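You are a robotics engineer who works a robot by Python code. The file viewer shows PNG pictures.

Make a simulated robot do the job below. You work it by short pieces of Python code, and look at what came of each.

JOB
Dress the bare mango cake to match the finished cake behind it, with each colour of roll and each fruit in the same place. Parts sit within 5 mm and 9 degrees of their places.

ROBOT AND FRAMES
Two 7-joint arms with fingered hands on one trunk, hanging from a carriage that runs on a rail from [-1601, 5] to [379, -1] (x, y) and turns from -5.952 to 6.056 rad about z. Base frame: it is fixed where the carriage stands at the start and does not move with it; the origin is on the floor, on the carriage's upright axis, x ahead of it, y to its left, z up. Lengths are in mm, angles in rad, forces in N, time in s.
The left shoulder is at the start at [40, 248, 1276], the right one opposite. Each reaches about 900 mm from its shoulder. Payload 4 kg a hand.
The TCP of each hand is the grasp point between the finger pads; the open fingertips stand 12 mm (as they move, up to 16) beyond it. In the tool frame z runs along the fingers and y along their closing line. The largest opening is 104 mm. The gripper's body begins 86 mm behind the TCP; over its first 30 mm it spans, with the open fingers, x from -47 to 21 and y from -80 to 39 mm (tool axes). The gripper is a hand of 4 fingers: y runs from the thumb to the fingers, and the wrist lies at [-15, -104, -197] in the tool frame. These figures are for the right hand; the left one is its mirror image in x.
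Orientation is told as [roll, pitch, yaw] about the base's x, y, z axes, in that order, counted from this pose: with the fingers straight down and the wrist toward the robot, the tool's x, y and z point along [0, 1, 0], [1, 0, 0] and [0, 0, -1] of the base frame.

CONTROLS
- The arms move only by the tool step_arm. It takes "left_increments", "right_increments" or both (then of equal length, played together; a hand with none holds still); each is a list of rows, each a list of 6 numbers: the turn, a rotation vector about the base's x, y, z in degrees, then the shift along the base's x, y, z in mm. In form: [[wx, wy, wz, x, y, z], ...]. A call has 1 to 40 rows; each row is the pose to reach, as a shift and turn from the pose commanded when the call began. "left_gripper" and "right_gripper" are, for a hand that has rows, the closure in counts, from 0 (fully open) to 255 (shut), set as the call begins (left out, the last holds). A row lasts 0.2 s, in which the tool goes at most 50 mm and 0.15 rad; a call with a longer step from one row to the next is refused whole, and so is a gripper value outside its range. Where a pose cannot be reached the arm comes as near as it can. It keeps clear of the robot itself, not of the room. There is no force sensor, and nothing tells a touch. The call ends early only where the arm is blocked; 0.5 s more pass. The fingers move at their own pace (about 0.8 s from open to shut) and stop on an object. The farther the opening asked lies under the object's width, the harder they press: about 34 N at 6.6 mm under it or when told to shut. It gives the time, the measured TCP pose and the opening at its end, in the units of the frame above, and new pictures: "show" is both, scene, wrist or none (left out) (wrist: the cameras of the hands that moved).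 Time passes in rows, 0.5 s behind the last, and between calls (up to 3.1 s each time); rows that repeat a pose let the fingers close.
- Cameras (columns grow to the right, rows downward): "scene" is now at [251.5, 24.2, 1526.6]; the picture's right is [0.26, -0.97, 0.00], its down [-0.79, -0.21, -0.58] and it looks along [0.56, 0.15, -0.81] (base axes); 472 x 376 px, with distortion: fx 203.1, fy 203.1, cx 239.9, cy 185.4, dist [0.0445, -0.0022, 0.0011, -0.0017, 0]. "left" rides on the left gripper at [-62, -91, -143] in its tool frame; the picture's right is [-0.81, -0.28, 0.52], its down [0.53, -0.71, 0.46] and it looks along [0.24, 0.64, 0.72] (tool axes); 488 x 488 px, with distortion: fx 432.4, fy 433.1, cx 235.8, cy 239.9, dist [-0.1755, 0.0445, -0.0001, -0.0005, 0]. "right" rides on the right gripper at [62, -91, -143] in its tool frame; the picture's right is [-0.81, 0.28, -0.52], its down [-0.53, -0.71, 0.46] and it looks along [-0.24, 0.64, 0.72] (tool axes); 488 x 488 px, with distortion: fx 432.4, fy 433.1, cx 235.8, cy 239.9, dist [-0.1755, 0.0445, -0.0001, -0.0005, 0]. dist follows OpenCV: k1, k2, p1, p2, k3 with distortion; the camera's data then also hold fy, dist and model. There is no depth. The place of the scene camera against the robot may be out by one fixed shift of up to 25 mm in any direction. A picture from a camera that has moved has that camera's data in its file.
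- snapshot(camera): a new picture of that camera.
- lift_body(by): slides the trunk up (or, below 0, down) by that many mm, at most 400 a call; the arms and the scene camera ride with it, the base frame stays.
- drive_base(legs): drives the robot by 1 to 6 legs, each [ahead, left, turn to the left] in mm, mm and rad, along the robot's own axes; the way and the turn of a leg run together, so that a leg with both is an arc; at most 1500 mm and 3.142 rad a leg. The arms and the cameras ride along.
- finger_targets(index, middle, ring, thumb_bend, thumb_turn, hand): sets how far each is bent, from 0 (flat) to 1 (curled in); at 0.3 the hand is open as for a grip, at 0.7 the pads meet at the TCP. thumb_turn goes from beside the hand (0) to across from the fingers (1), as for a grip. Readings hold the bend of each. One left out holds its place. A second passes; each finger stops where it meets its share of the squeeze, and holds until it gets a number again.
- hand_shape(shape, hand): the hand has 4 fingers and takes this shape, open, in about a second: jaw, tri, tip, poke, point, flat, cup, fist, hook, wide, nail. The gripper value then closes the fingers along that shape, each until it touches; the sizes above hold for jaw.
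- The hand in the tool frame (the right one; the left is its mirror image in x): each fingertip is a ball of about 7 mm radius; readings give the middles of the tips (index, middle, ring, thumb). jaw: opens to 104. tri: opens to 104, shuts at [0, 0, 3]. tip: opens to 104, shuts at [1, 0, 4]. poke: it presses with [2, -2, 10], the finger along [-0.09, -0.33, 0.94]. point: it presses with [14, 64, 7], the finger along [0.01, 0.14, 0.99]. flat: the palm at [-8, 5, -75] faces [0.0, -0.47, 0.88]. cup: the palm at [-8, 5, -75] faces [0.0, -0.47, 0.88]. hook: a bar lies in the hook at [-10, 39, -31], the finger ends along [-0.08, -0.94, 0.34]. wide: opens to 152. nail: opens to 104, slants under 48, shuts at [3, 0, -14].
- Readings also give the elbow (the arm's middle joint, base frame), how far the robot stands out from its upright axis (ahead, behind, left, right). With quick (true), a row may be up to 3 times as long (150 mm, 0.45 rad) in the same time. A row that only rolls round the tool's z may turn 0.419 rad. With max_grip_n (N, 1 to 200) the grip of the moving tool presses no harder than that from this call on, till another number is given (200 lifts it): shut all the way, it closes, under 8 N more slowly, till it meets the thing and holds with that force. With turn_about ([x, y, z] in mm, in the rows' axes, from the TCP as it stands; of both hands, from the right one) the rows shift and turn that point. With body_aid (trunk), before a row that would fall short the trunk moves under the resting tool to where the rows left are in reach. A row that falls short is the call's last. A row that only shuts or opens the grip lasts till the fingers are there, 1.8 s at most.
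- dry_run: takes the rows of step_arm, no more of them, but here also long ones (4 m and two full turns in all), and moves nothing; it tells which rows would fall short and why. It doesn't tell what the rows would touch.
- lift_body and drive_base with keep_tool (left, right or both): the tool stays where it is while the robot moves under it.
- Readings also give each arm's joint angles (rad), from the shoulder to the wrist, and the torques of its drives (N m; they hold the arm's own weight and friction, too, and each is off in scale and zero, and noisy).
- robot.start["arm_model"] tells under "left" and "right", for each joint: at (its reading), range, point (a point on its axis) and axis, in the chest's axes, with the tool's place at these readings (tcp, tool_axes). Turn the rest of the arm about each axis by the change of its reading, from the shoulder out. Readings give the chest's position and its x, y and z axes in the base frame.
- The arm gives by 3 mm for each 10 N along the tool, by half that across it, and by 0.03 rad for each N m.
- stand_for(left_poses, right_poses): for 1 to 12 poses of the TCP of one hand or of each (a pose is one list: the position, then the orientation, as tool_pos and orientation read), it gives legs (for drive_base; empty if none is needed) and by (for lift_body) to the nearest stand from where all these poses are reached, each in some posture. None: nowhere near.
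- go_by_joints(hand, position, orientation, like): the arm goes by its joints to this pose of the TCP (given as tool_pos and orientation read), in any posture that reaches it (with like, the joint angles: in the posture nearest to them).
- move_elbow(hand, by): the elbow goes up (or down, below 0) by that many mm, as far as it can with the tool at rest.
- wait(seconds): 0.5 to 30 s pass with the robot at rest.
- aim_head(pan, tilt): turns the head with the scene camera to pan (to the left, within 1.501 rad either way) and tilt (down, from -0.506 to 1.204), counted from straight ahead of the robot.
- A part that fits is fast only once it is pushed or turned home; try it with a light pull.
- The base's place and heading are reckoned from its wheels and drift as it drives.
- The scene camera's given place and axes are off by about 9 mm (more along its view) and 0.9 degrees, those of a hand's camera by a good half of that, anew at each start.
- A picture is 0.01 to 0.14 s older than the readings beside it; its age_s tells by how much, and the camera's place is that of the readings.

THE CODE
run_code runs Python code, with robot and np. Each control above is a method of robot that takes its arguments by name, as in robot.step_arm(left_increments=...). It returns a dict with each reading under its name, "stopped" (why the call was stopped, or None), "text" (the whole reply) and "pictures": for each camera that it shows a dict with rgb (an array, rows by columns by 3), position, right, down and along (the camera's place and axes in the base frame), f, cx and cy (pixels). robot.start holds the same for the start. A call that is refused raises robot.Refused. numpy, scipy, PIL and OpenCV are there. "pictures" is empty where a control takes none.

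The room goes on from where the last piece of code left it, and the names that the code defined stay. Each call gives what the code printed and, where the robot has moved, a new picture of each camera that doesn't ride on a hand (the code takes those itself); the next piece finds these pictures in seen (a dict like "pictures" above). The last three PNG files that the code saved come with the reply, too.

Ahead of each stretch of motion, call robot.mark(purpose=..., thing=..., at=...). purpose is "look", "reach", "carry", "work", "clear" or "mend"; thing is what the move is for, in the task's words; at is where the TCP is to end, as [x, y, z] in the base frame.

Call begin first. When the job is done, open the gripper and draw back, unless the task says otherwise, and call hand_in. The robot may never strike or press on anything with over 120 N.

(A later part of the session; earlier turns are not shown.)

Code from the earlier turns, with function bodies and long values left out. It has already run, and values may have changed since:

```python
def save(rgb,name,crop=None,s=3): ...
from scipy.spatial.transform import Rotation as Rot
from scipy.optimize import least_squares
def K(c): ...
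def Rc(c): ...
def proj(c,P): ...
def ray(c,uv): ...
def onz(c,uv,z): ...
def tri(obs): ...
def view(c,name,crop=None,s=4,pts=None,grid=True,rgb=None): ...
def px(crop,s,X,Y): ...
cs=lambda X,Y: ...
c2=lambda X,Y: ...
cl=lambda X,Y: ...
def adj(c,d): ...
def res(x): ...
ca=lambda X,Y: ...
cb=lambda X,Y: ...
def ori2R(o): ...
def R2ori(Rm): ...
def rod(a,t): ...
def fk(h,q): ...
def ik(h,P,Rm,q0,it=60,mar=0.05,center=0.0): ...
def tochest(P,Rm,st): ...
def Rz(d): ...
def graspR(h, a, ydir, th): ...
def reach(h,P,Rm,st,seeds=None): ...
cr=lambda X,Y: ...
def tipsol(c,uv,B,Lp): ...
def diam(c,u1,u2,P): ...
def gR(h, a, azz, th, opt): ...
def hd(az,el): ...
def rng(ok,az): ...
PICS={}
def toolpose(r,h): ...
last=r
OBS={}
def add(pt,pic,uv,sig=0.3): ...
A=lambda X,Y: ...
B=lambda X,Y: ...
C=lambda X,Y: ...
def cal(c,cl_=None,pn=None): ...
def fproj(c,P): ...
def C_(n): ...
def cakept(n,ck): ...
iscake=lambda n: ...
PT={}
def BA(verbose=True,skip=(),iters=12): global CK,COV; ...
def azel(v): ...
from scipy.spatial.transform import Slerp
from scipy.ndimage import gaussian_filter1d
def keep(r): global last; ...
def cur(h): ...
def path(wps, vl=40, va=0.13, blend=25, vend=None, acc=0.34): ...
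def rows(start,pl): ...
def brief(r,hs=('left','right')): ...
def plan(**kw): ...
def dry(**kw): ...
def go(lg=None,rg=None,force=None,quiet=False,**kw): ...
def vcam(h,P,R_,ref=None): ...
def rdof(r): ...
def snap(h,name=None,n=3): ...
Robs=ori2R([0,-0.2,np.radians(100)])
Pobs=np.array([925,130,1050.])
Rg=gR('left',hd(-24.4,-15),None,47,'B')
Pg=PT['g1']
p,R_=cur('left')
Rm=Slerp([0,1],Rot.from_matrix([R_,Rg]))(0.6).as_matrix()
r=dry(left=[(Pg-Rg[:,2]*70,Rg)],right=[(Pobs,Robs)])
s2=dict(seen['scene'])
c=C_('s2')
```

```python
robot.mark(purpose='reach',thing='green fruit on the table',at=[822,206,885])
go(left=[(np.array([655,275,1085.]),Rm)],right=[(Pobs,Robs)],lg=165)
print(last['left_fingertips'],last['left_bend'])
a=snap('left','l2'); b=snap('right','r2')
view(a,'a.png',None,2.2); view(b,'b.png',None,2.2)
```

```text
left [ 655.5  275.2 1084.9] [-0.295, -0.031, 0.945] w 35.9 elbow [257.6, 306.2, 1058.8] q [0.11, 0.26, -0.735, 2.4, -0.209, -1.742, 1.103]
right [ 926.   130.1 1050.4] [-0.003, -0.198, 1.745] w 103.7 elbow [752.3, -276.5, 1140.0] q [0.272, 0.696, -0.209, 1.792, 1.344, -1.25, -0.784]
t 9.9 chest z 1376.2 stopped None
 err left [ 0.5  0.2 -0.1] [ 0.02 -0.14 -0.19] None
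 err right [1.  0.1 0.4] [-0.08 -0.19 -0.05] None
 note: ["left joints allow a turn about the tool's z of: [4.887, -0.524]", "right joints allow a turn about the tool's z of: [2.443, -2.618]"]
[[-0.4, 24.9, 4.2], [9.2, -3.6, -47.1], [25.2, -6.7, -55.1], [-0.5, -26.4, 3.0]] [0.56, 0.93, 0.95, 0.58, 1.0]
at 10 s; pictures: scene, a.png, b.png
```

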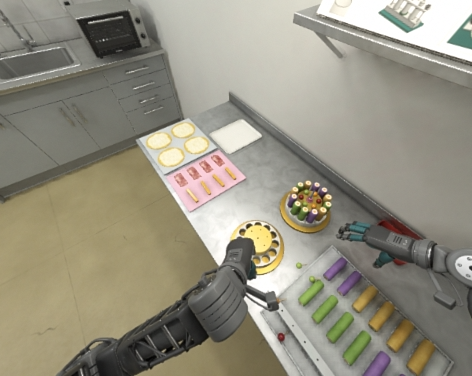

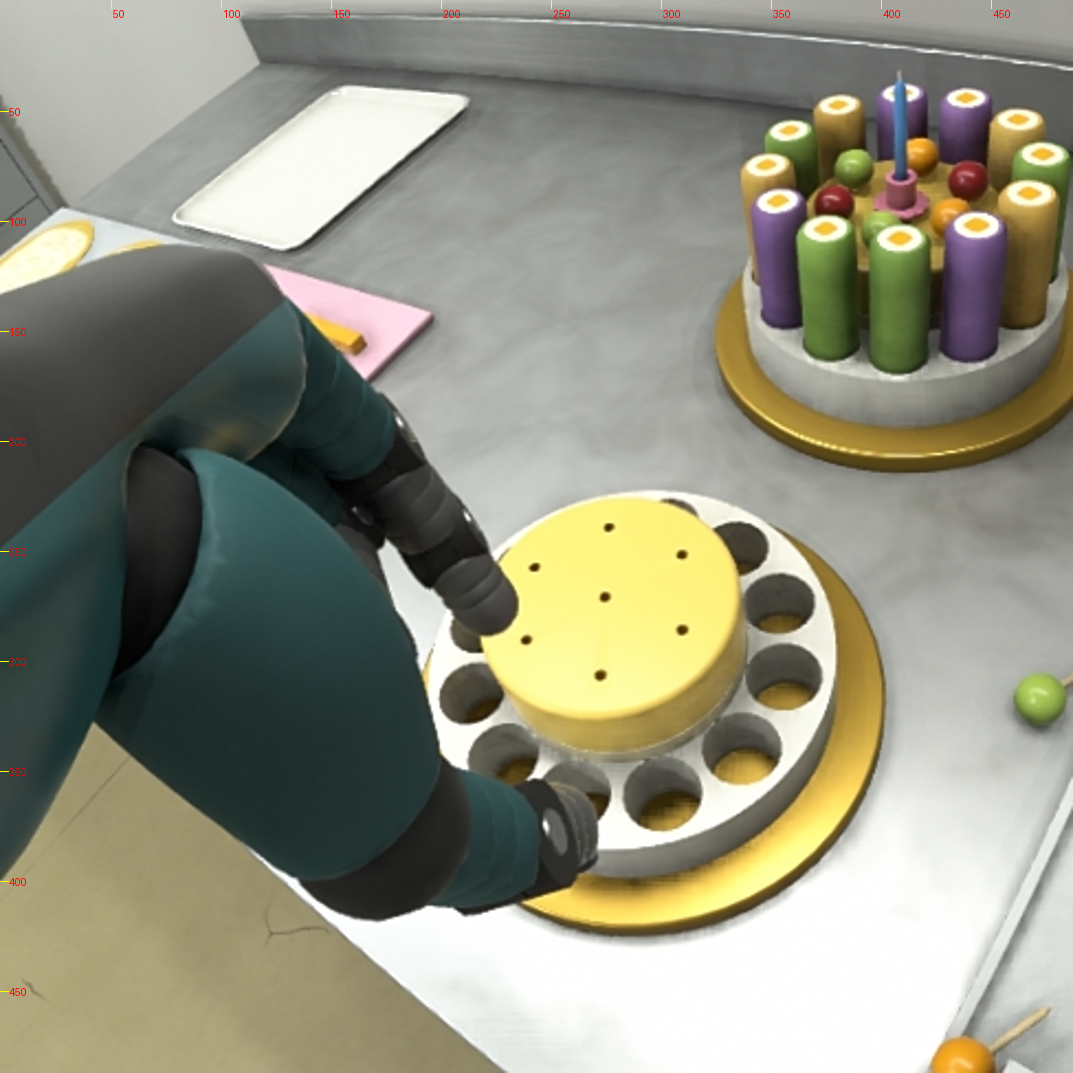

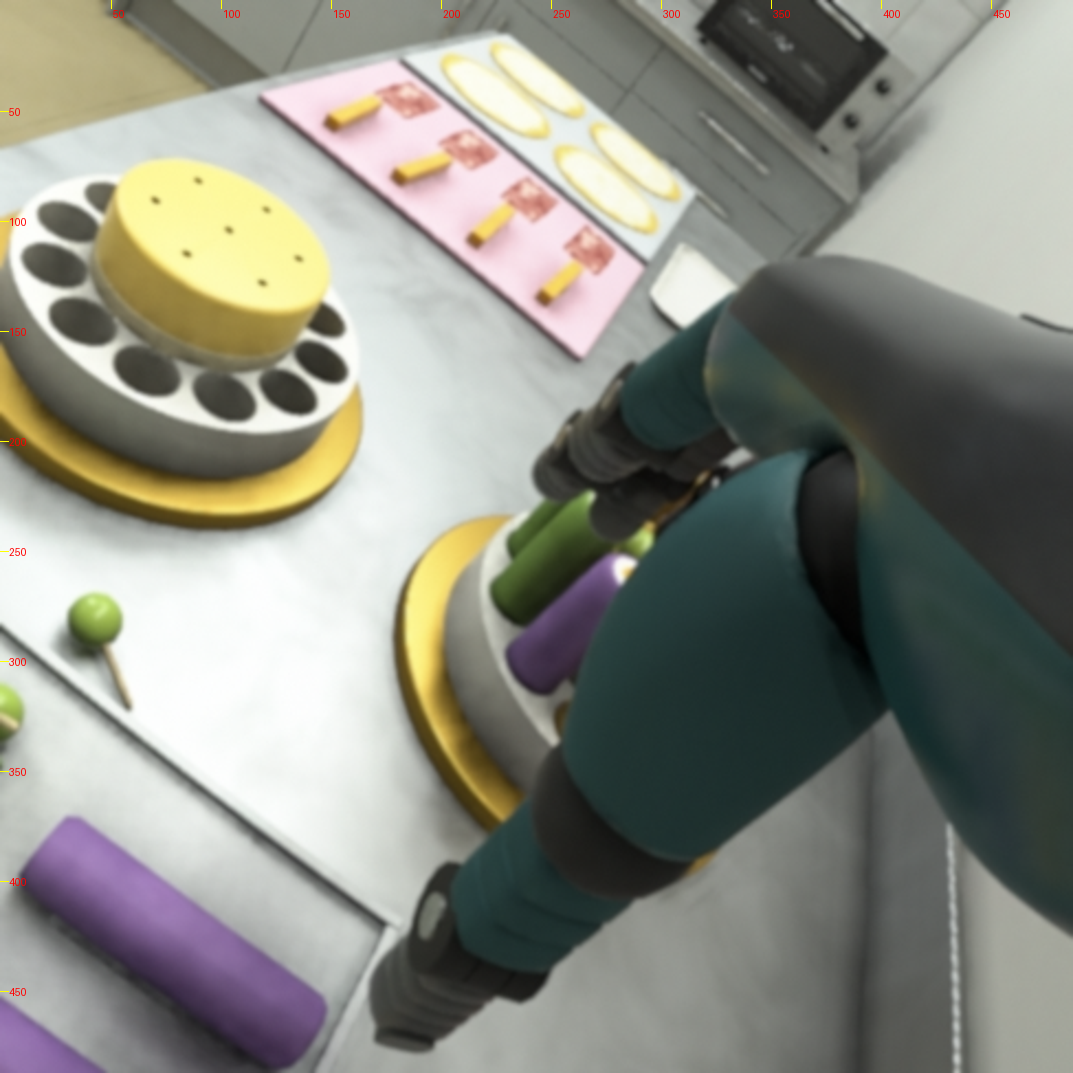

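```python
from scipy.ndimage import map_coordinates, gaussian_filter
def lin(c): return (np.asarray(c['rgb'],float)/255)**1.0
def blob(c,uv,rad=4,search=5,ch=None,sign=-1):
    I=lin(c); g=(I[...,:2].mean(2) if ch is None else I[...,ch])*sign
    d=gaussian_filter(g,rad/3.)-gaussian_filter(g,rad*0.9)
    u,v=int(round(uv[0])),int(round(uv[1])); H,W=g.shape
    if min(u,v,W-1-u,H-1-v)<search+rad+2: return None
    w=d[v-search:v+search+1,u-search:u+search+1]; j,i=np.unravel_index(w.argmax(),w.shape); u=u-search+i;v=v-search+j
    for _ in range(4):
        Y,X=np.mgrid[int(v)-rad-2:int(v)+rad+3,int(u)-rad-2:int(u)+rad+3]; r=np.hypot(X-u,Y-v); val=g[Y,X]
        bg=np.median(val[(r>rad)&(r<rad+1.6)]); w=np.clip(val-bg,0,None)*(r<=rad); w=np.clip(w-0.2*w.max(),0,None)
        if w.sum()==0: return None
        u,v=(w*X).sum()/w.sum(),(w*Y).sum()/w.sum()
    return np.array([u,v])
def samp(I,pts): return np.stack([map_coordinates(I[...,k],[pts[...,1],pts[...,0]],order=3 if False else 1,mode='nearest') for k in range(3)],-1)
def edges(c,pts,nrm,w,feat=None):
    t=np.arange(-w,w+.01,0.25); S=samp(lin(c),pts[:,None]+t[None,:,None]*nrm[:,None])
    if feat is None: G=np.linalg.norm(gaussian_filter1d(S,2.5,axis=1,order=1,mode='nearest'),axis=2)
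    else: G=-gaussian_filter1d(feat(S),2.5,axis=1,order=1,mode='nearest')
    k=np.clip(G.argmax(1),1,len(t)-2); i=np.arange(len(k)); a,b,d=G[i,k-1],G[i,k],G[i,k+1]
    off=t[k]+0.25*np.clip(0.5*(a-d)/(a-2*b+d-1e-12),-1,1)
    ok=(k>1)&(k<len(t)-2)&(pts.min(1)>w+1)&(pts[:,0]<c['rgb'].shape[1]-w-2)&(pts[:,1]<c['rgb'].shape[0]-w-2)
    return pts+off[:,None]*nrm,b*4*ok
FE={'g':lambda S:S[...,1]-S[...,2]*0.9-0.1*S[...,0],'o':lambda S:S[...,0]-S[...,2],'r':lambda S:S[...,0]-S[...,1]}
def ball(c,uv,rpx,col=None,w=(6,3,2),fixr=None,ang=None):
    d=ray(c,uv)[0]; al=np.arccos(ray(c,np.array(uv)+[rpx*.707,rpx*.707])[0]@d) if rpx>1 else rpx
    for ww in w:
        e1=np.cross(d,c['down']);e1/=-np.linalg.norm(e1); e2=np.cross(d,e1); th=np.linspace(0,2*np.pi,90,endpoint=False)
        if ang is not None: th=np.radians(np.concatenate([np.arange(a,b,4.) for a,b in ang]))
        ring=lambda a:fproj(c,c['position']+100*(np.cos(a)*d+np.sin(a)*(np.cos(th)[:,None]*e1+np.sin(th)[:,None]*e2)))
        p=ring(al); n=ring(al*1.01)-p; n/=np.linalg.norm(n,axis=1,keepdims=True)
        E,g=edges(c,p,n,ww,FE.get(col)); ok=g>0.25*np.percentile(g,80); D=ray(c,E[ok])
        def f(x):
            dd=d+x[0]*e1+x[1]*e2; dd/=np.linalg.norm(dd); return (np.arccos(D@dd)-(fixr or x[2]))*c['f']
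        s=least_squares(f,[0,0,al],loss='cauchy',f_scale=0.35,x_scale=1e-3); d=d+s.x[0]*e1+s.x[1]*e2; d/=np.linalg.norm(d); al=fixr or s.x[2]
    inl=np.abs(s.fun)<0.6
    return fproj(c,c['position']+100*d)[0],al,E[ok][inl]
def sockfit(c,P,r=14,w=(4,2.5,2),sel=None):
    P=np.array(P,float); th=np.linspace(0,2*np.pi,72,endpoint=False); u=np.c_[np.cos(th),np.sin(th),0*th]
    for ww in w:
        p=fproj(c,P+r*u); tg=np.roll(p,-1,0)-np.roll(p,1,0); n=np.c_[tg[:,1],-tg[:,0]]; n/=np.linalg.norm(n,axis=1,keepdims=True); n*=np.sign(((p-p.mean(0))*n).sum(1))[:,None]
        E,g=edges(c,p,n,ww,lambda S:-S.mean(-1)); ok=g>0.15*np.percentile(g,80); Q=onz(c,E[ok],P[2])
        s=least_squares(lambda x:np.hypot(Q[:,0]-x[0],Q[:,1]-x[1])-x[2],[P[0],P[1],r],loss='cauchy',f_scale=0.3); P[:2]=s.x[:2]; r=s.x[2]
    return fproj(c,P)[0],r,(np.abs(s.fun)<0.5).sum(),E[ok]
def avgpose(c):
    # average the camera's given pose with the one that follows from the tool reading
    if c.get('avg') or c['hand']=='scene': return
    h=c['hand']; p,R_=toolpose(c['rd'],h); MOUNTS[h].append((R_.T@(c['position']-p),R_.T@Rc(c).T)); c['avg']=True
    c['position']=(c['position']+p+R_@np.mean([m[0] for m in MOUNTS[h]],0))/2
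    M=Rot.from_matrix([Rc(c).T,R_@Rot.from_matrix([m[1] for m in MOUNTS[h]]).mean().as_matrix()]).mean().as_matrix(); c['right'],c['down'],c['along']=M.T
MOUNTS={'left':[],'right':[]}
for n in('l0','l1','l2','r0','r1','r2'):
    c=PICS[n]; p,R_=toolpose(c['rd'],c['hand']); print(n,R_.T@(c['position']-p),np.degrees(Rot.from_matrix(R_.T@Rc(c).T).as_rotvec()))
def holes(pn,which=None,search=8,rad=4,sig=.2):
    c=C_(pn); pts=[]
    for n in which or ['c']+['k%d'%i for i in range(6)]:
        u=blob(c,fproj(c,PT[n])[0],rad,search)
        if u is not None: add(n,pn,u,sig); pts.append(u)
    return pts
pl=holes('l2',search=10); pr=holes('r2')
c=C_('l2')
for n in [n for n in PT if n[0]=='f']:
    u=blob(c,fproj(c,PT[n])[0],5,8,ch=2)
    if u is not None and n!='fp4': add(n,'l2',u,.35); pl.append(u)
BA(False)
for pn,js,pp in (('l2',(5,8,9,10,11),pl),('r2',(7,8,9,10,11,0,1),pr),('l0',(5,6,7,8,9),[])):
    c=C_(pn)
    for j in js:
        u,r,k,E=sockfit(c,PT['s%d'%j]); print(pn,j,r.round(2),k,u-fproj(c,PT['s%d'%j])[0]); pp+=list(E[::3])
        if k>50: add('s%d'%j,pn,u,.25)
for pn,n,pp in (('l2','g1',pl),('r2','g1',pr),('r1','g1',[]),('l0','g1',[])):
    c=C_(pn); D=np.linalg.norm(PT[n]-c['position']); u,al,E=ball(c,fproj(c,PT[n])[0],10/D,'g'); print(pn,n,u,2*np.sin(al)*D,len(E)); add(n,pn,u,.25); pp+=list(E[::3])
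BA(2)
view(PICS['l2'],'a.png',(190,20,488,400),3.4,pts=pl); view(PICS['r2'],'b.png',(0,60,180,340),4,pts=pr)
```

```text
l0 [ -62.14  -92.26 -142.73] [ -33.63  -48.15 -142.41]
l1 [ -63.15  -91.   -144.04] [ -33.52  -48.43 -142.55]
l2 [ -63.35  -91.78 -143.71] [ -33.66  -48.08 -142.45]
r0 [  61.3  -92.1 -142.1] [-33.41  48.35 142.52]
r1 [  61.67  -90.94 -142.16] [-33.49  48.24 142.36]
r2 [  63.24  -91.05 -141.87] [-33.55  48.2  142.5 ]
l2 5 14.42 44 [ 0.27 -0.32]
l2 8 14.58 70 [-0.1  -0.39]
l2 9 14.58 69 [-0.14 -0.31]
l2 10 14.56 64 [-0.17 -0.21]
l2 11 14.59 43 [-0.14 -0.16]
r2 7 13.97 69 [ 0.03 -0.12]
r2 8 14.02 64 [ 0.14 -0.12]
r2 9 14.13 60 [ 0.17 -0.25]
r2 10 14.08 62 [ 0.06 -0.28]
r2 11 13.86 67 [-0.   -0.19]
r2 0 13.68 72 [ 0.07 -0.1 ]
r2 1 13.59 44 [ 0.07 -0.08]
l0 5 14.51 60 [0.05 0.05]
l0 6 14.54 62 [-0.08  0.09]
l0 7 14.48 63 [-0.06  0.1 ]
l0 8 14.44 65 [-0.08  0.04]
l0 9 14.38 72 [0.04 0.03]
l2 g1 [472.58 316.97] 19.27728564252606 90
r2 g1 [ 43.26 280.09] 17.658904050360587 83
r1 g1 [ 12.6  375.26] 18.331192779316364 73
l0 g1 [298.87 142.48] 18.379063985276595 90
left [ 1.48  1.46  4.06  0.36 -0.05 -0.31] sd [1.66 2.25 1.77 0.12 0.12 0.15]
right [ 1.94  0.53 -4.2  -0.07 -0.09  0.33] sd [1.84 1.49 1.59 0.14 0.15 0.14]
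cake [749.41 352.51  32.38 945.36  33.61 907.84  65.35] sd [1.46 1.41 0.19 2.93 0.2  3.08 0.38] chi2 450 dof 309 stand [ 3.34  1.18 -0.05]
l0 n 41 rms 0.24 pn [ 0.45 -0.01 -0.19 -0.02  0.05 -0.01] []
l2 n 22 rms 4.79 pn [-0.29 -0.32  0.08  0.05 -0.03  0.03] [('fy3', 9.9), ('fy4', 15.2), ('fg4', 8.9), ('fy1', 9.8)]
r0 n 19 rms 0.11 pn [ 0.08  0.62  0.18  0.09 -0.05  0.05] []
r1 n 24 rms 0.32 pn [ 0.15 -0.55 -0.26 -0.11  0.02 -0.06] []
r2 n 14 rms 0.08 pn [ 0.1   0.07  0.17  0.03 -0.    0.  ] []
s0 n 52 rms 0.22 pn [-0.51 -0.6   0.01 -0.12  0.07 -0.05] []
s1 n 39 rms 0.24 pn [0.03 0.79 0.01 0.14 0.03 0.06] []
at 10 s; pictures: a.png, b.png
```

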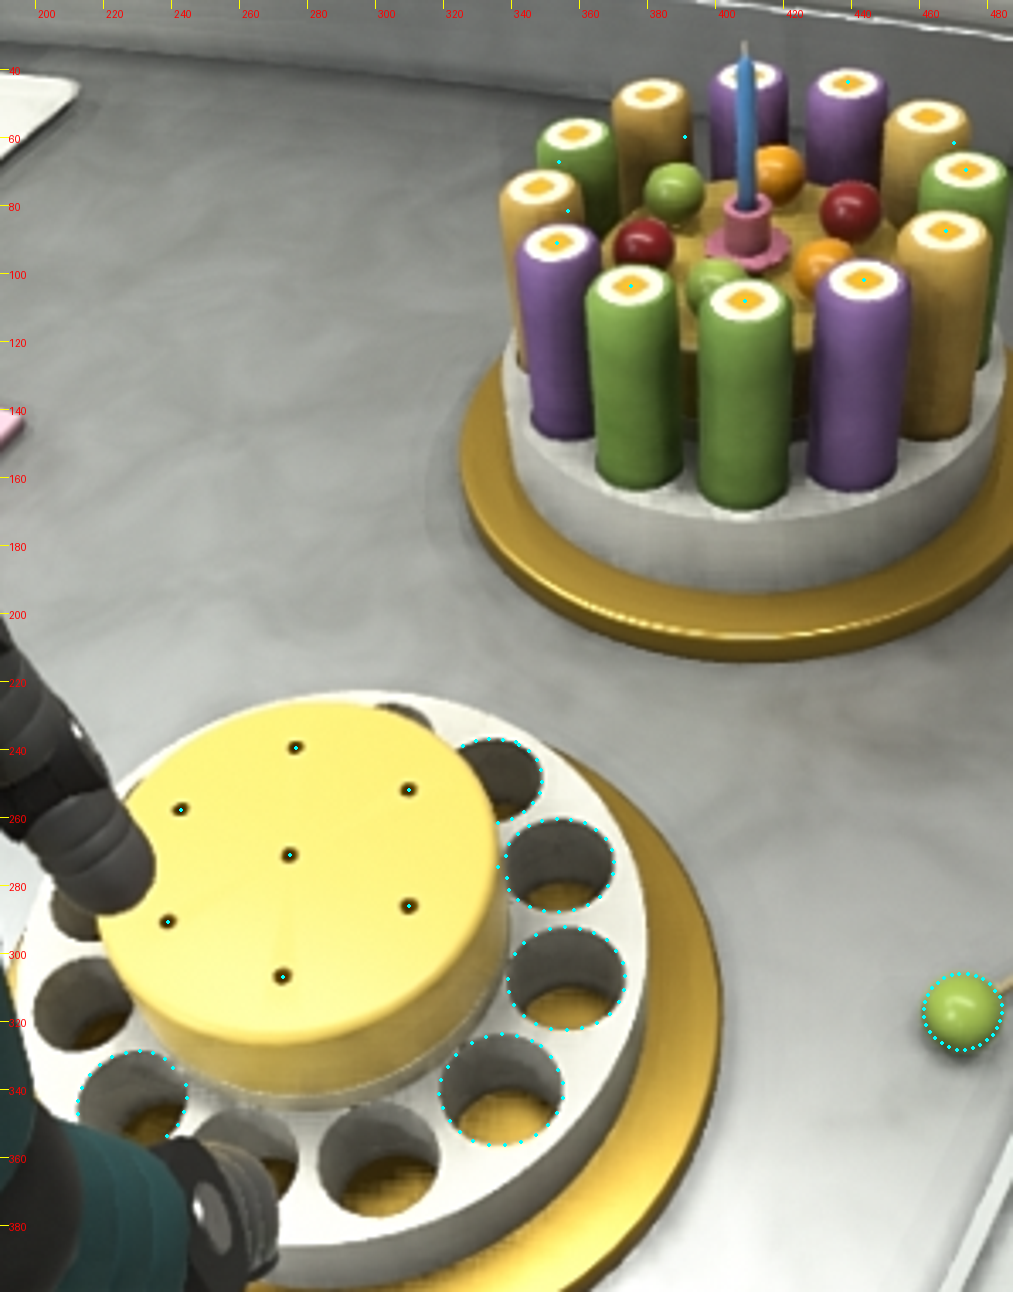

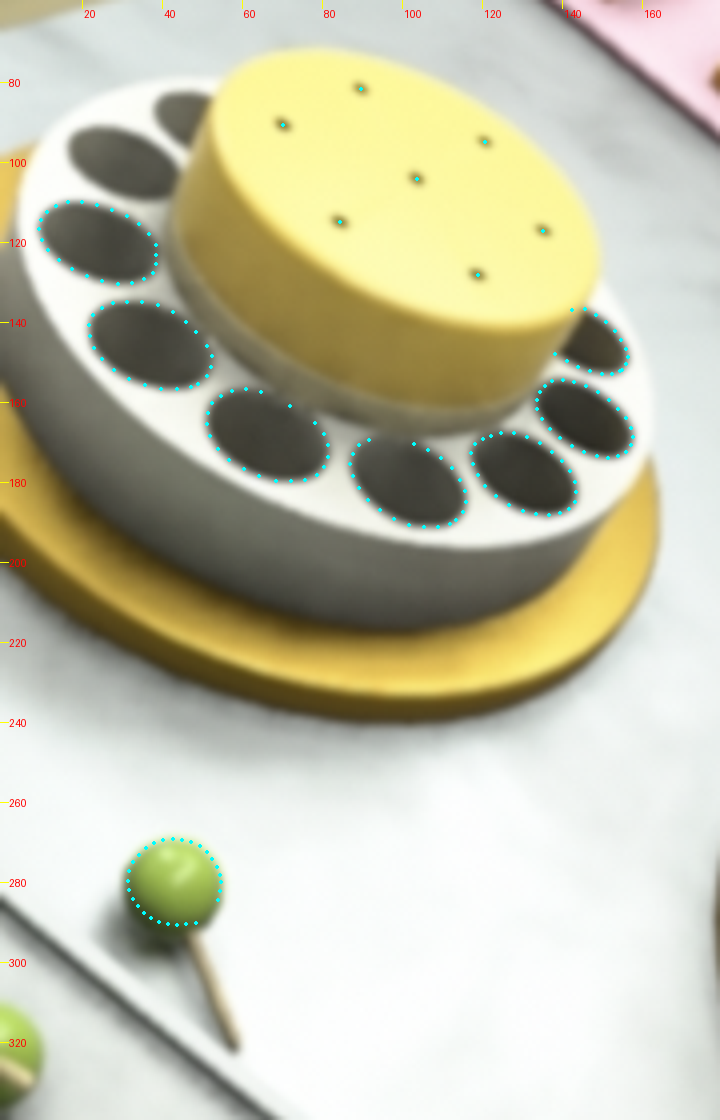

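```python
def lin(c):
    if 'lin' not in c: c['lin']=(np.asarray(c['rgb'],float)/255)**2.2
    return c['lin']
MP={'left':np.array([-62.3,-91.3,-142.8]),'right':np.array([62.3,-91.3,-142.8])}
MR={'left':Rot.from_rotvec(np.radians([-33.54,-48.24,-142.46])).as_matrix(),'right':Rot.from_rotvec(np.radians([-33.54,48.24,142.46])).as_matrix()}
def avgpose(c):
    if c.get('avg') or c['hand']=='scene': return
    h=c['hand']; p,R_=toolpose(c['rd'],h); c['avg']=True
    c['position']=(c['position']+p+R_@MP[h])/2
    M=Rot.from_matrix([Rc(c).T,R_@MR[h]]).mean().as_matrix(); c['right'],c['down'],c['along']=M.T
for n in PICS: avgpose(PICS[n])
_snap=snap
def snap(h,name=None,n=3):
    c=_snap(h,name,n); avgpose(c); lin(c); return c
def tcam(h,c=None):
    # the calibrated camera in the tool frame
    o=dict(c or PICS['l2' if h=='left' else 'r2']); o['position']=MP[h]; o['right'],o['down'],o['along']=MR[h].T; o['stand']=1; return cal(o)
def T_(pn):
    # best estimate of the tool pose at picture pn
    c=C_(pn); t=tcam(c['hand']); R_=Rc(c).T@Rc(t); return c['position']-R_@t['position'],R_
D2=lambda X,Y:px((190,20),3.4,X,Y)
for n,u in(('fy3',(928,116)),('fy4',(651,94)),('fg4',(575,133)),('fy1',(539,187))): add(n,'l2',D2(*u),.35)
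for n,u in(('Fg1',(674,192)),('Fr1',(850,210)),('Fr2',(644,247))): add(n,'l2',D2(*u),.4)
for pn,js in (('l2',(8,9,10)),('r2',(7,8,9,10,11,0)),('l0',(5,6,7,8,9))):
    c=C_(pn)
    for j in js:
        u,r,k,E=sockfit(c,PT['s%d'%j]); print(r.round(2),k,end='; ')
        if k>45: add('s%d'%j,pn,u,.3)
holes('l2');holes('r2')
FE['g']=None;FE['o']=None;FE['r']=None
for pn,n in (('l2','g1'),('r2','g1'),('r1','g1'),('l0','g1'),('l0','r1'),('l0','o1'),('l0','g2')):
    c=C_(pn); D=np.linalg.norm(PT[n]-c['position']); u,al,E=ball(c,fproj(c,PT[n])[0],10/D,None,w=(3,2)); print(pn,n,u,OBS[n][pn][0],2*np.sin(al)*D,len(E)); add(n,pn,u,.25)
add('g1t','r2',px((0,60),4,237,1052),.5); add('o1t','l2',px((0,0),2.2,1051,1009),.6); add('o1','l2',px((0,0),2.2,963,1068),1.0)
add('tc2','r2',px((0,0),2.2,396,917),1.0)
BA(1)
for h,pn,u in (('left','l1',[(212,215.3),(185.5,234)]),('right','r1',[(255.5,213.5),(281,231.5)])):
    sg=-1 if h=='left' else 1
    print(h,fproj(tcam(h),[[6*sg,58.3,3.3],[-10.8*sg,59.1,4]])-u)
c=PICS['l2']; u,al,E=ball(C_('l2'),D2(108,866),14,None,w=(3,2),ang=[(-10,130)]); print(u,al,fproj(tcam('left'),[-0.6,25.5,5]))
print(PT['g1'],azel(PT['g1t']-PT['g1']))
```

```text
14.67 66; 14.71 67; 14.75 64; 14.49 65; 14.54 62; 14.62 60; 14.64 61; 14.58 62; 14.46 67; 14.77 57; 14.73 61; 14.67 60; 14.65 62; 14.66 69; l2 g1 [472.78 318.28] [472.58 316.97] 21.809902776965867 63
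r2 g1 [ 42.73 281.76] [ 43.26 280.09] 20.188600506234184 69
r1 g1 [ 12.61 376.02] [ 12.6  375.26] 20.80542198512151 64
l0 g1 [297.87 141.72] [298.87 142.48] 15.417320356815695 81
l0 r1 [449.29 184.09] [449.3 183.9] 20.159027272934967 73
l0 o1 [367.17 192.43] [366.1 192.1] 21.944518412424927 54
l0 g2 [332.86 114.45] [332.5 114.1] 20.495019818149153 64
left [ 1.36  0.01  4.73  0.08 -0.07 -0.21] sd [1.64 2.23 1.76 0.12 0.12 0.15]
right [ 1.57  0.84 -2.54 -0.04 -0.16  0.31] sd [1.84 1.48 1.59 0.14 0.15 0.14]
cake [749.5  353.2   32.35 944.37  33.58 906.77  65.35] sd [1.46 1.41 0.2  2.93 0.2  3.08 0.38] chi2 160 dof 323 stand [ 2.55  0.74 -0.03]
l0 n 41 rms 0.41 pn [ 0.27  0.06 -0.18  0.    0.01 -0.02] [('g1', 1.9)]
l2 n 27 rms 0.39 pn [-0.1  -0.2   0.1   0.   -0.01  0.03] []
r2 n 16 rms 0.36 pn [ 0.03  0.04  0.19  0.01  0.01 -0.04] []
s1 n 39 rms 0.24 pn [-0.07  0.76  0.03  0.14  0.04  0.06] []
left [[-0.51  4.04]
 [-0.26  3.15]]
right [[-0.34  3.96]
 [-0.22  3.17]]
[220.62 274.13] 0.03442976519557122 [[221.24 278.06]]
[823.48 205.76 872.93] [-24.1, -15.5, 35.2]
at 10 s; pictures: none, as the robot has not moved
```

```python
def edges(c,pts,nrm,w,feat=None,gam=False):
    t=np.arange(-w,w+.01,0.25); S=samp(np.asarray(c['rgb'],float)/255 if gam else lin(c),pts[:,None]+t[None,:,None]*nrm[:,None])
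    if feat is None: G=np.linalg.norm(gaussian_filter1d(S,2.5,axis=1,order=1,mode='nearest'),axis=2)
    else: G=-gaussian_filter1d(feat(S),2.5,axis=1,order=1,mode='nearest')
    k=np.clip(G.argmax(1),1,len(t)-2); i=np.arange(len(k)); a,b,d=G[i,k-1],G[i,k],G[i,k+1]
    off=t[k]+0.25*np.clip(0.5*(a-d)/(a-2*b+d-1e-12),-1,1)
    ok=(k>1)&(k<len(t)-2)&(pts.min(1)>w+1)&(pts[:,0]<c['rgb'].shape[1]-w-2)&(pts[:,1]<c['rgb'].shape[0]-w-2)
    return pts+off[:,None]*nrm,b*4*ok
FE={'g':lambda S:S[...,1]-S[...,2],'o':lambda S:S[...,0]-S[...,2],'r':lambda S:S[...,0]-S[...,1]}
for pn,n in (('l2','g1'),('r2','g1'),('r1','g1'),('l0','g1'),('l0','r1'),('l0','o1'),('l0','g2')):
    c=C_(pn); D=np.linalg.norm(PT[n]-c['position']); u,al,E=ball(c,fproj(c,PT[n])[0],10/D,n[0],w=(3,2)); print(pn,n,u,OBS[n][pn][0],2*np.sin(al)*D,len(E)); add(n,pn,u,.3)
BA(False)
Rg=gR('left',hd(-24.2,-15.3),None,47,'B'); Pg=PT['g1']
go(left=[(Pg-Rg[:,2]*95+[0,0,0],Rg)])
a=snap('left','l3'); b=snap('right','r3')
c=C_('l3'); view(a,'a.png',None,2.2,pts=fproj(c,[PT[n] for n in('g1','g1t','g2','g2t','pe1','tc2','fg1','fg2','fp2','fy2','k5','k0')])); 
c=C_('r3'); p,R_=cur('left'); view(b,'b.png',(0,60,200,360),3.5,pts=fproj(c,p+np.array(last['left_fingertips'])@R_.T))
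```

```text
l2 g1 [472.53 315.83] [472.78 318.28] 17.829619603664284 83
r2 g1 [ 42.6  281.97] [ 42.73 281.76] 21.197414075749915 54
r1 g1 [ 12.26 373.78] [ 12.61 376.02] 18.239689417724907 64
l0 g1 [298.07 141.8 ] [297.87 141.72] 15.976779214812202 85
l0 r1 [449.27 183.91] [449.29 184.09] 21.552304011470827 87
l0 o1 [364.37 191.97] [367.17 192.43] 16.730226267404856 83
l0 g2 [331.07 113.74] [332.86 114.45] 15.8534323789659 87
left [785.1 224.4 957.5] [-0.482, 0.006, 1.148] w 35.9 elbow [315.0, 271.4, 1060.6] q [0.197, 0.08, -0.915, 1.792, -0.389, -1.342, 1.606]
t 12.0 chest z 1375.7 stopped None
 err left [ 1.09 -0.15  1.21] [-0.28  0.22 -0.02] None
 note: ["left joints allow a turn about the tool's z of: [6.283, -0.524]"]
at 12 s; pictures: scene, a.png, b.png
```

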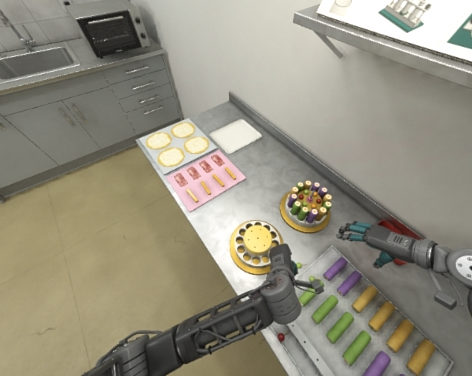

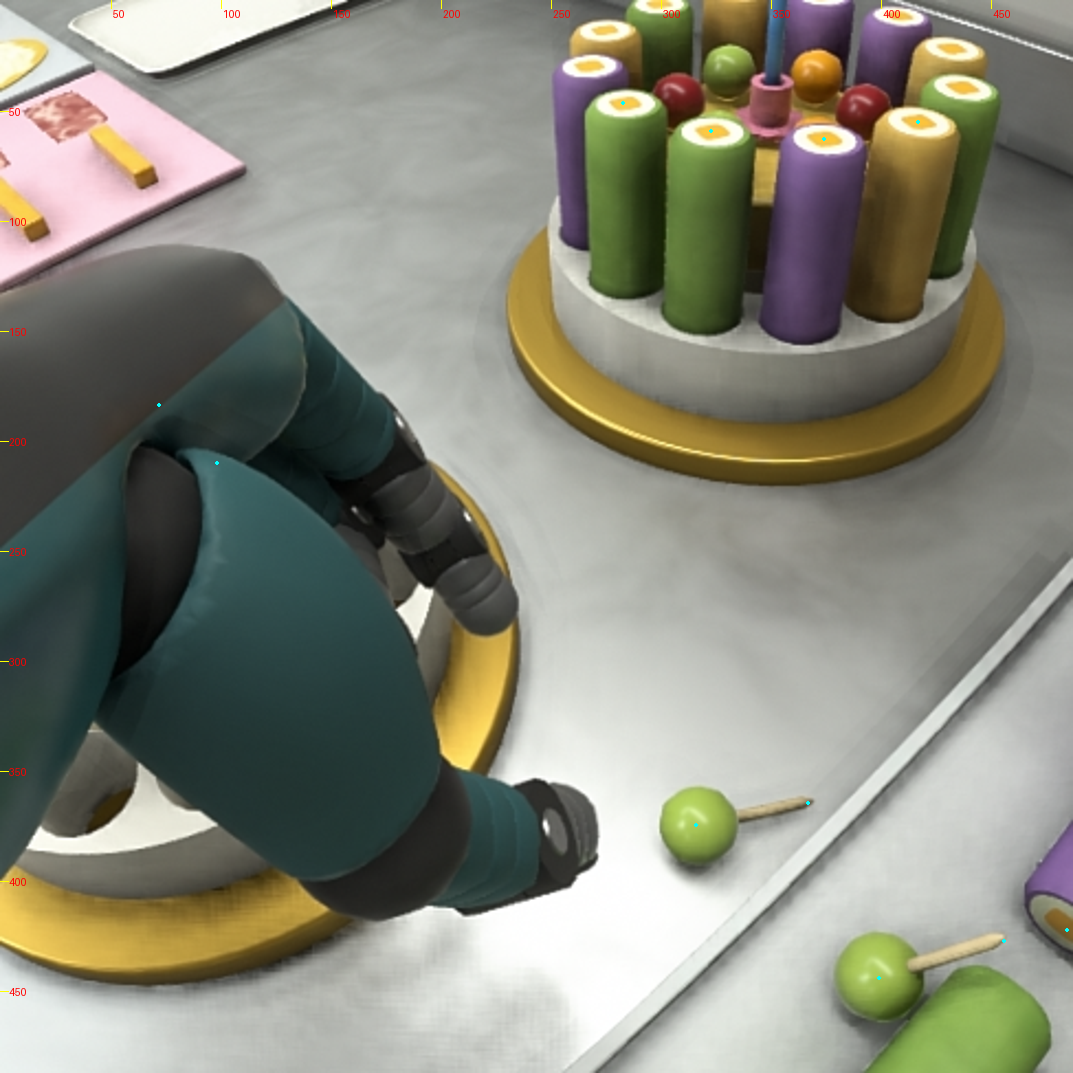

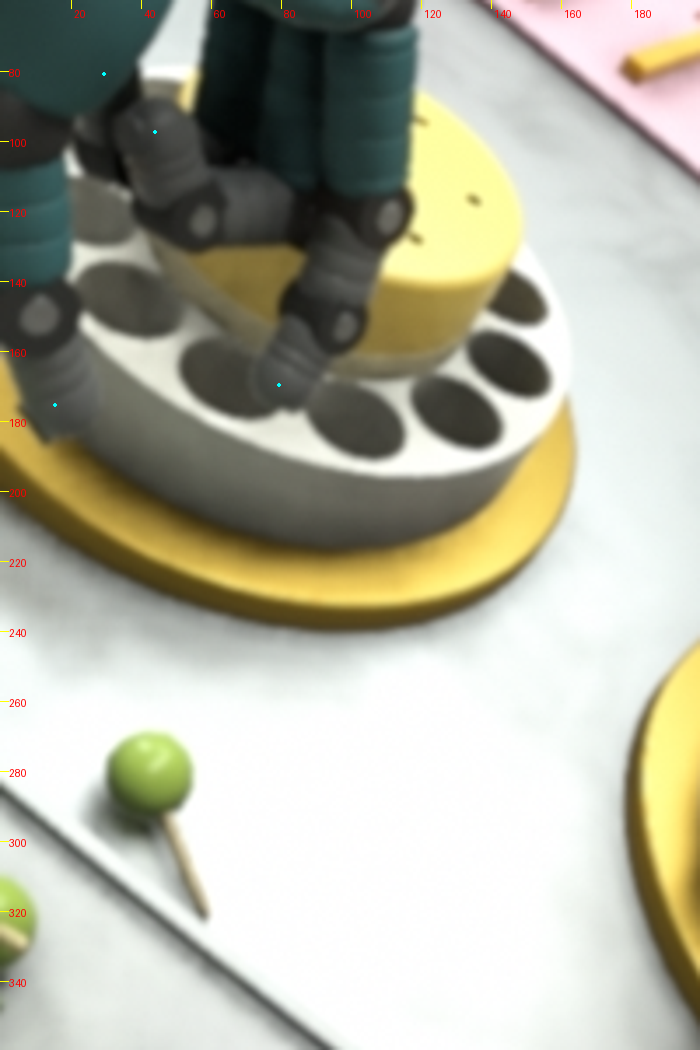

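```python
FE={'g':lambda S:(S[...,1]-S[...,2])/(S[...,1]+0.15),'o':lambda S:(S[...,0]-S[...,2])/(S[...,0]+0.15),'r':lambda S:(S[...,0]-S[...,1])/(S[...,0]+0.15)}
def ball(c,uv,rpx,col=None,w=(5,3,2),fixr=None,ang=None):
    d=ray(c,uv)[0]; al=rpx/c['f'] if rpx>1 else rpx
    for ww in w:
        e1=np.cross(d,c['down']);e1/=-np.linalg.norm(e1); e2=np.cross(d,e1); th=np.linspace(0,2*np.pi,90,endpoint=False)
        if ang is not None: th=np.radians(np.concatenate([np.arange(a,b,4.) for a,b in ang]))
        ring=lambda a:fproj(c,c['position']+100*(np.cos(a)*d+np.sin(a)*(np.cos(th)[:,None]*e1+np.sin(th)[:,None]*e2)))
        p=ring(al); n=ring(al*1.01)-p; n/=np.linalg.norm(n,axis=1,keepdims=True)
        E,g=edges(c,p,n,ww,FE.get(col,col),gam=True); ok=g>0.3*np.percentile(g,80); D=ray(c,E[ok])
        def f(x):
            dd=d+x[0]*e1+x[1]*e2; dd/=np.linalg.norm(dd); return (np.arccos(D@dd)-(fixr or x[2]))*c['f']
        s=least_squares(f,[0,0,al],loss='cauchy',f_scale=0.35,x_scale=1e-3); d=d+s.x[0]*e1+s.x[1]*e2; d/=np.linalg.norm(d); al=fixr or s.x[2]
    inl=np.abs(s.fun)<0.6
    return fproj(c,c['position']+100*d)[0],al,E[ok][inl]
pp={}
for pn,n in (('l3','g1'),('l3','g2'),('l2','g1'),('r2','g1'),('r1','g1'),('l0','g1'),('l0','r1'),('l0','o1'),('l0','g2')):
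    c=C_(pn); D=np.linalg.norm(PT[n]-c['position']); u,al,E=ball(c,fproj(c,PT[n])[0],10/D,n[0],w=(4,2)); print(pn,n,u,2*np.sin(al)*D,len(E)); add(n,pn,u,.3); pp.setdefault(pn,[]).extend(E[::2])
c=C_('l3')
for n in ('fg1','fg2','fp2','fy2','fg3','fp1'):
    u=blob(c,fproj(c,PT[n])[0],7,1,ch=2); print(n,u-fproj(c,PT[n])[0]); add(n,'l3',u,.4); pp['l3'].append(u)
E2=lambda X,Y:px((0,0),2.2,X,Y)
add('g1t','l3',E2(814,801),.5); add('g2t','l3',E2(1005,937),.5)
# fingertips of the left hand as seen by the right camera
BA(1)
print(PT['g1'],azel(PT['g1t']-PT['g1']),PT['g2'],azel(PT['g2t']-PT['g2']))
view(PICS['l3'],'a.png',(285,345,480,475),6,pts=pp['l3']+list(fproj(C_('l3'),[PT['g1t'],PT['g2t']])))
print(T_('l3')[0],cur('left')[0])
```

```text
l3 g1 [317.07 374.62] 19.62689400342984 89
l3 g2 [399.52 443.4 ] 19.609439655384076 86
l2 g1 [472.57 317.2 ] 19.875104220351954 80
r2 g1 [ 43.   281.04] 18.449781897881888 90
r1 g1 [ 12.72 375.6 ] 18.646803531820588 73
l0 g1 [299.14 142.6 ] 19.901179229016847 90
l0 r1 [449.17 184.02] 19.016321980061406 90
l0 o1 [366.08 192.22] 19.55912426682195 89
l0 g2 [332.63 114.33] 19.11248362081777 90
fg1 [ 1.24 -0.9 ]
fg2 [0.86 0.11]
fp2 [ 0.55 -0.24]
fy2 [ 0.54 -0.58]
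fg3 [ 1.68 -4.67]
fp1 [ 1.24 -4.27]
left [ 0.33  0.07  3.17  0.04 -0.1  -0.18] sd [1.25 1.92 1.6  0.1  0.11 0.13]
right [ 1.96  1.28 -3.74  0.03 -0.16  0.33] sd [1.73 1.36 1.4  0.13 0.14 0.12]
cake [748.98 353.8   32.38 944.35  33.75 906.57  65.64] sd [1.21 1.23 0.17 2.59 0.15 2.7  0.29] chi2 185 dof 343 stand [ 1.34 -0.24 -0.04]
l2 n 27 rms 0.28 pn [ 0.08 -0.39  0.06  0.01 -0.04  0.01] []
l3 n 10 rms 1.38 pn [-0.22  0.16  0.15 -0.    0.06 -0.  ] [('fp1', 2.8), ('fg3', 3.1)]
r2 n 16 rms 0.31 pn [ 0.09 -0.06  0.23  0.    0.   -0.02] []
[823.38 206.03 872.96] [-25.0, -15.3, 35.7] [823.76 148.22 881.15] [-43.3, 55.1, 35.0]
[784.81 224.51 957.51] [785.1 224.4 957.5]
at 12 s; pictures: a.png
```

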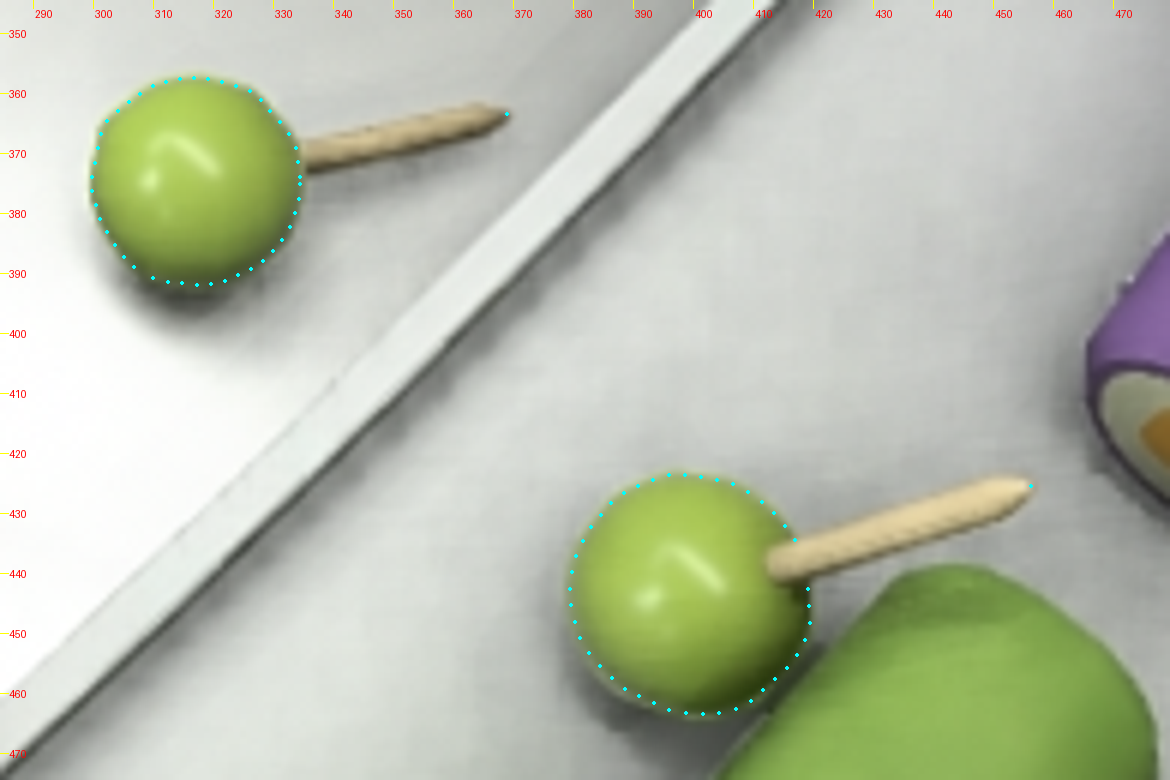

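```python
for n in('fp1','fg3'): OBS[n].pop('l3')
BA(False)
BT=np.array([-0.5,-0.6,4.2])
Rg=gR('left',PT['g1t']-PT['g1'],None,47,'B'); Pg=PT['g1']-Rg@BT
go(left=[(Pg-Rg[:,2]*14,Rg)],vl=30)
a=snap('left','l4'); b=snap('right','r4')
def tips(h='left'):
    p,R_=cur(h); return p+np.array(last[h+'_fingertips'])@R_.T
c=C_('l4'); view(a,'a.png',(170,220,400,430),4.5,pts=fproj(c,np.r_[[PT[n] for n in('g1','g1t','g2','g2t')],tips()[[0,3]]]))
c=C_('r4'); view(b,'b.png',(0,200,120,340),7,pts=fproj(c,np.r_[[PT['g1']],tips()[[0,3]]])); print(last['left_fingertips'])
```

```text
left [813.7 210.5 887.6] [-0.487, 0.0, 1.141] w 35.9 elbow [334.3, 257.0, 1063.1] q [0.223, 0.009, -0.948, 1.508, -0.456, -1.148, 1.723]
t 13.5 chest z 1376.1 stopped None
 err left [-1.65  0.06 -0.31] [-0.04 -0.08  0.43] None
 note: ["left joints allow a turn about the tool's z of: [6.283, -0.349]"]
[[-0.4, 24.9, 4.2], [9.2, -3.6, -47.1], [25.2, -6.7, -55.1], [-0.5, -26.4, 3.0]]
at 14 s; pictures: scene, a.png, b.png
```

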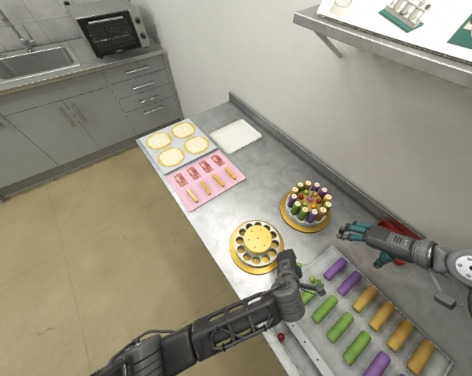

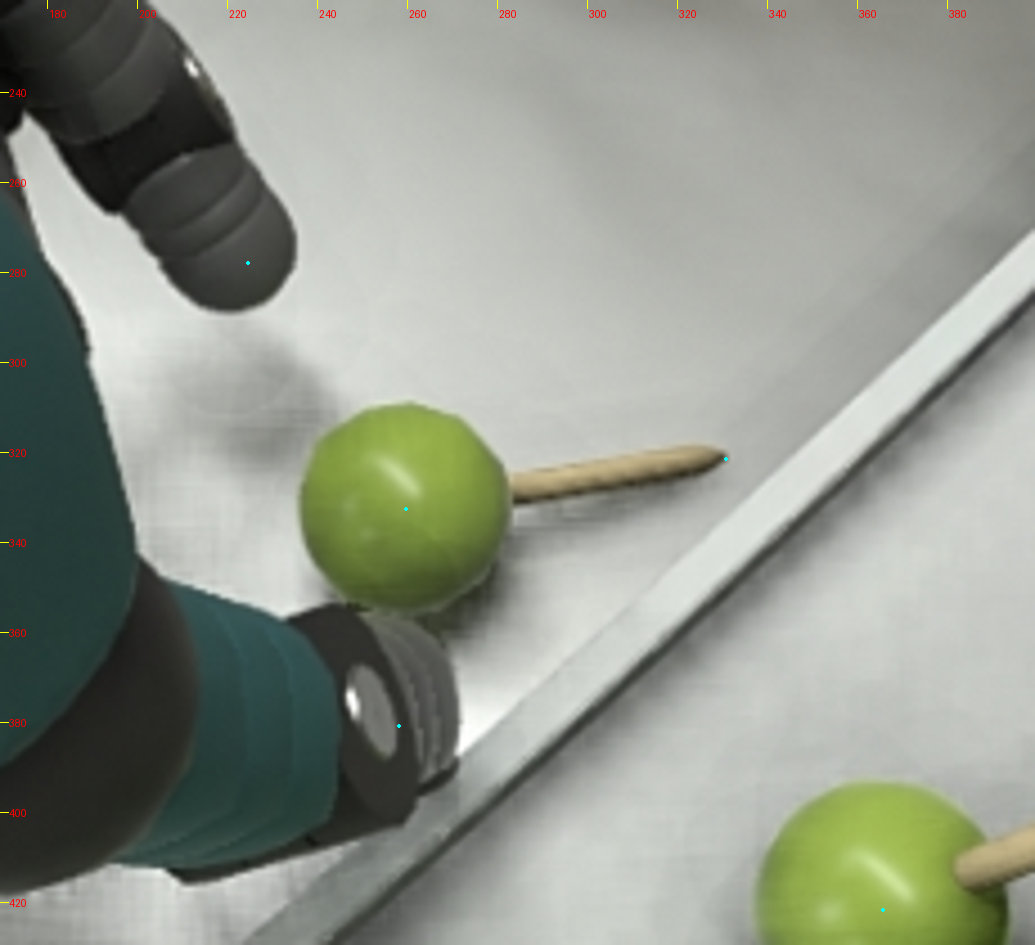

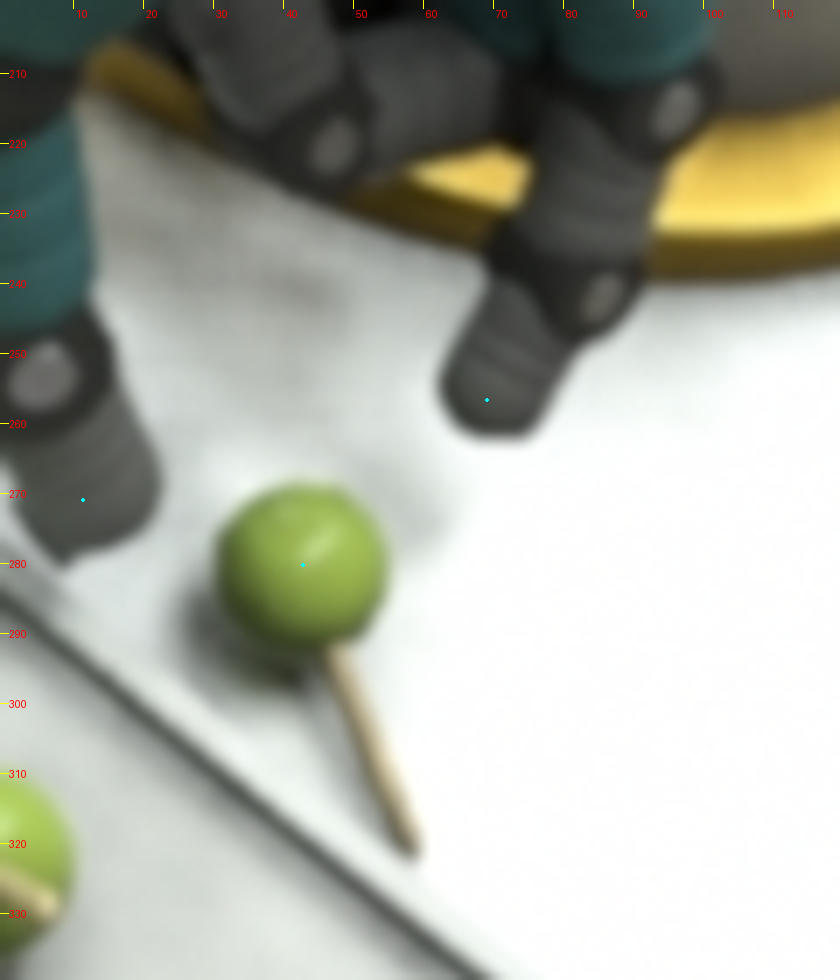

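```python
for pn,n in (('l4','g1'),('l4','g2'),('r4','g1')):
    c=C_(pn); D=np.linalg.norm(PT[n]-c['position']); u,al,E=ball(c,fproj(c,PT[n])[0],10/D,n[0],w=(4,2)); print(pn,n,u,2*np.sin(al)*D,len(E)); add(n,pn,u,.3)
F4=lambda X,Y:px((170,220),4.5,X,Y); G4=lambda X,Y:px((0,200),7,X,Y)
add('g1t','l4',F4(728,458),.5); add('g1t','r4',G4(416,860),.5)
holes('r4')
c=C_('l4')
BA(1)
print(PT['g1'],azel(PT['g1t']-PT['g1']))
for z in (872,875,878):
    print(z,'l4 outer',onz(C_('l4'),[F4(1035,230),F4(465,750)],z)[:,:2].ravel(),'inner',onz(C_('l4'),[F4(1035,268),F4(330,920)],z)[:,:2].ravel(),'r4',onz(C_('r4'),[G4(0,600),G4(460,975)],z)[:,:2].ravel())
print('tc2',PT['tc2'],PT['tc1'])
p,R_=T_('l4')
P,e=tri([(C_('l4'),(220.6,274.1)),(C_('r4'),G4(492,388))]); print('index visual',R_.T@(P-p),e)
P,e=tri([(C_('l4'),F4(385,710)),(C_('r4'),G4(95,488))]); print('thumb visual',R_.T@(P-p),e)
print('ball in tool',R_.T@(PT['g1']-p))
```

```text
l4 g1 [259.  331.9] 19.72526534110092 79
l4 g2 [365.55 420.73] 19.93366042446186 85
r4 g1 [ 42.81 280.61] 18.46247370014051 90
left [ 0.21  0.78  3.34  0.14 -0.07 -0.2 ] sd [1.09 1.84 1.51 0.1  0.1  0.12]
right [ 1.77  1.1  -3.81 -0.01 -0.11  0.33] sd [1.67 1.26 1.27 0.12 0.13 0.11]
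cake [749.01 353.95  32.39 943.87  33.78 906.09  65.69] sd [1.13 1.11 0.16 2.44 0.13 2.54 0.25] chi2 136 dof 363 stand [ 1.22 -0.35 -0.02]
l3 n 8 rms 0.26 pn [-0.32  0.08  0.34  0.03  0.01 -0.01] []
l4 n 3 rms 0.26 pn [ 0.   -0.1  -0.13 -0.    0.   -0.  ] []
r4 n 9 rms 0.08 pn [-0.06  0.08  0.09  0.02  0.02 -0.03] []
[823.49 206.11 872.62] [-25.2, -15.3, 36.0]
872 l4 outer [895.08 183.79 810.95 184.08] inner [890.97 180.81 791.78 180.55] r4 [803.07 178.48 867.74 177.91]
875 l4 outer [892.77 182.9  810.14 183.19] inner [888.74 179.97 791.31 179.72] r4 [803.88 176.71 867.92 176.15]
878 l4 outer [890.47 182.01 809.33 182.3 ] inner [886.51 179.14 790.85 178.89] r4 [804.7  174.95 868.09 174.4 ]
tc2 [975.7  181.17 875.52] [619.8  180.89 875.22]
index visual [-0.27 26.03  3.06] [array([0.08, 0.19]), array([ 0.09, -0.07])]
thumb visual [ -1.05 -25.3    1.8 ] [array([-0.2 , -0.94]), array([-0.45,  0.18])]
ball in tool [-2.29  0.01 19.04]
at 14 s; pictures: none, as the robot has not moved
```

```python
BT=np.array([-0.6,0.2,3.6])
Rg=Rz(-20)@gR('left',PT['g1t']-PT['g1'],None,47,'B'); Pg=PT['g1']-Rg@BT+[0,0,0.4]
p,R_=cur('left'); pe,Re=T_('l4'); off=p-pe; print(off)
go(left=[(Pg+off-Rg[:,2]*9,Rg),(Pg+off,Rg)],vl=12,va=0.12,blend=4,lg=187)
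a=snap('left','l5'); b=snap('right','r5')
p,R_=T_('l5'); print('ball in tool',R_.T@(PT['g1']-p),last['left_fingertips'])
c=C_('l5'); view(a,'a.png',(170,220,400,430),4.5,pts=fproj(c,np.r_[[PT[n] for n in('g1','g1t')],tips()[[0,3]]]))
c=C_('r5'); view(b,'b.png',(0,200,120,340),7,pts=fproj(c,np.r_[[PT['g1']],tips()[[0,3]]]))
```

```text
[ 0.17 -0.16 -0.76]
left [822.1 208.3 875. ] [-0.48, -0.005, 0.777] w 27.6 elbow [337.6, 306.3, 1071.0] q [0.326, 0.129, -1.002, 1.487, -0.136, -0.908, 1.421]
t 15.2 chest z 1376.6 stopped None
 err left [ 0.13  0.93 -0.17] [ 0.37 -0.04 -0.24] None
 note: ["left joints allow a turn about the tool's z of: [2.967, -0.698]"]
ball in tool [-1.05 -0.6   3.77] [[0.3, 20.5, 4.0], [8.2, -5.0, -46.5], [25.3, -6.3, -56.2], [-0.5, -21.8, 3.0]]
at 15 s; pictures: scene, a.png, b.png
```

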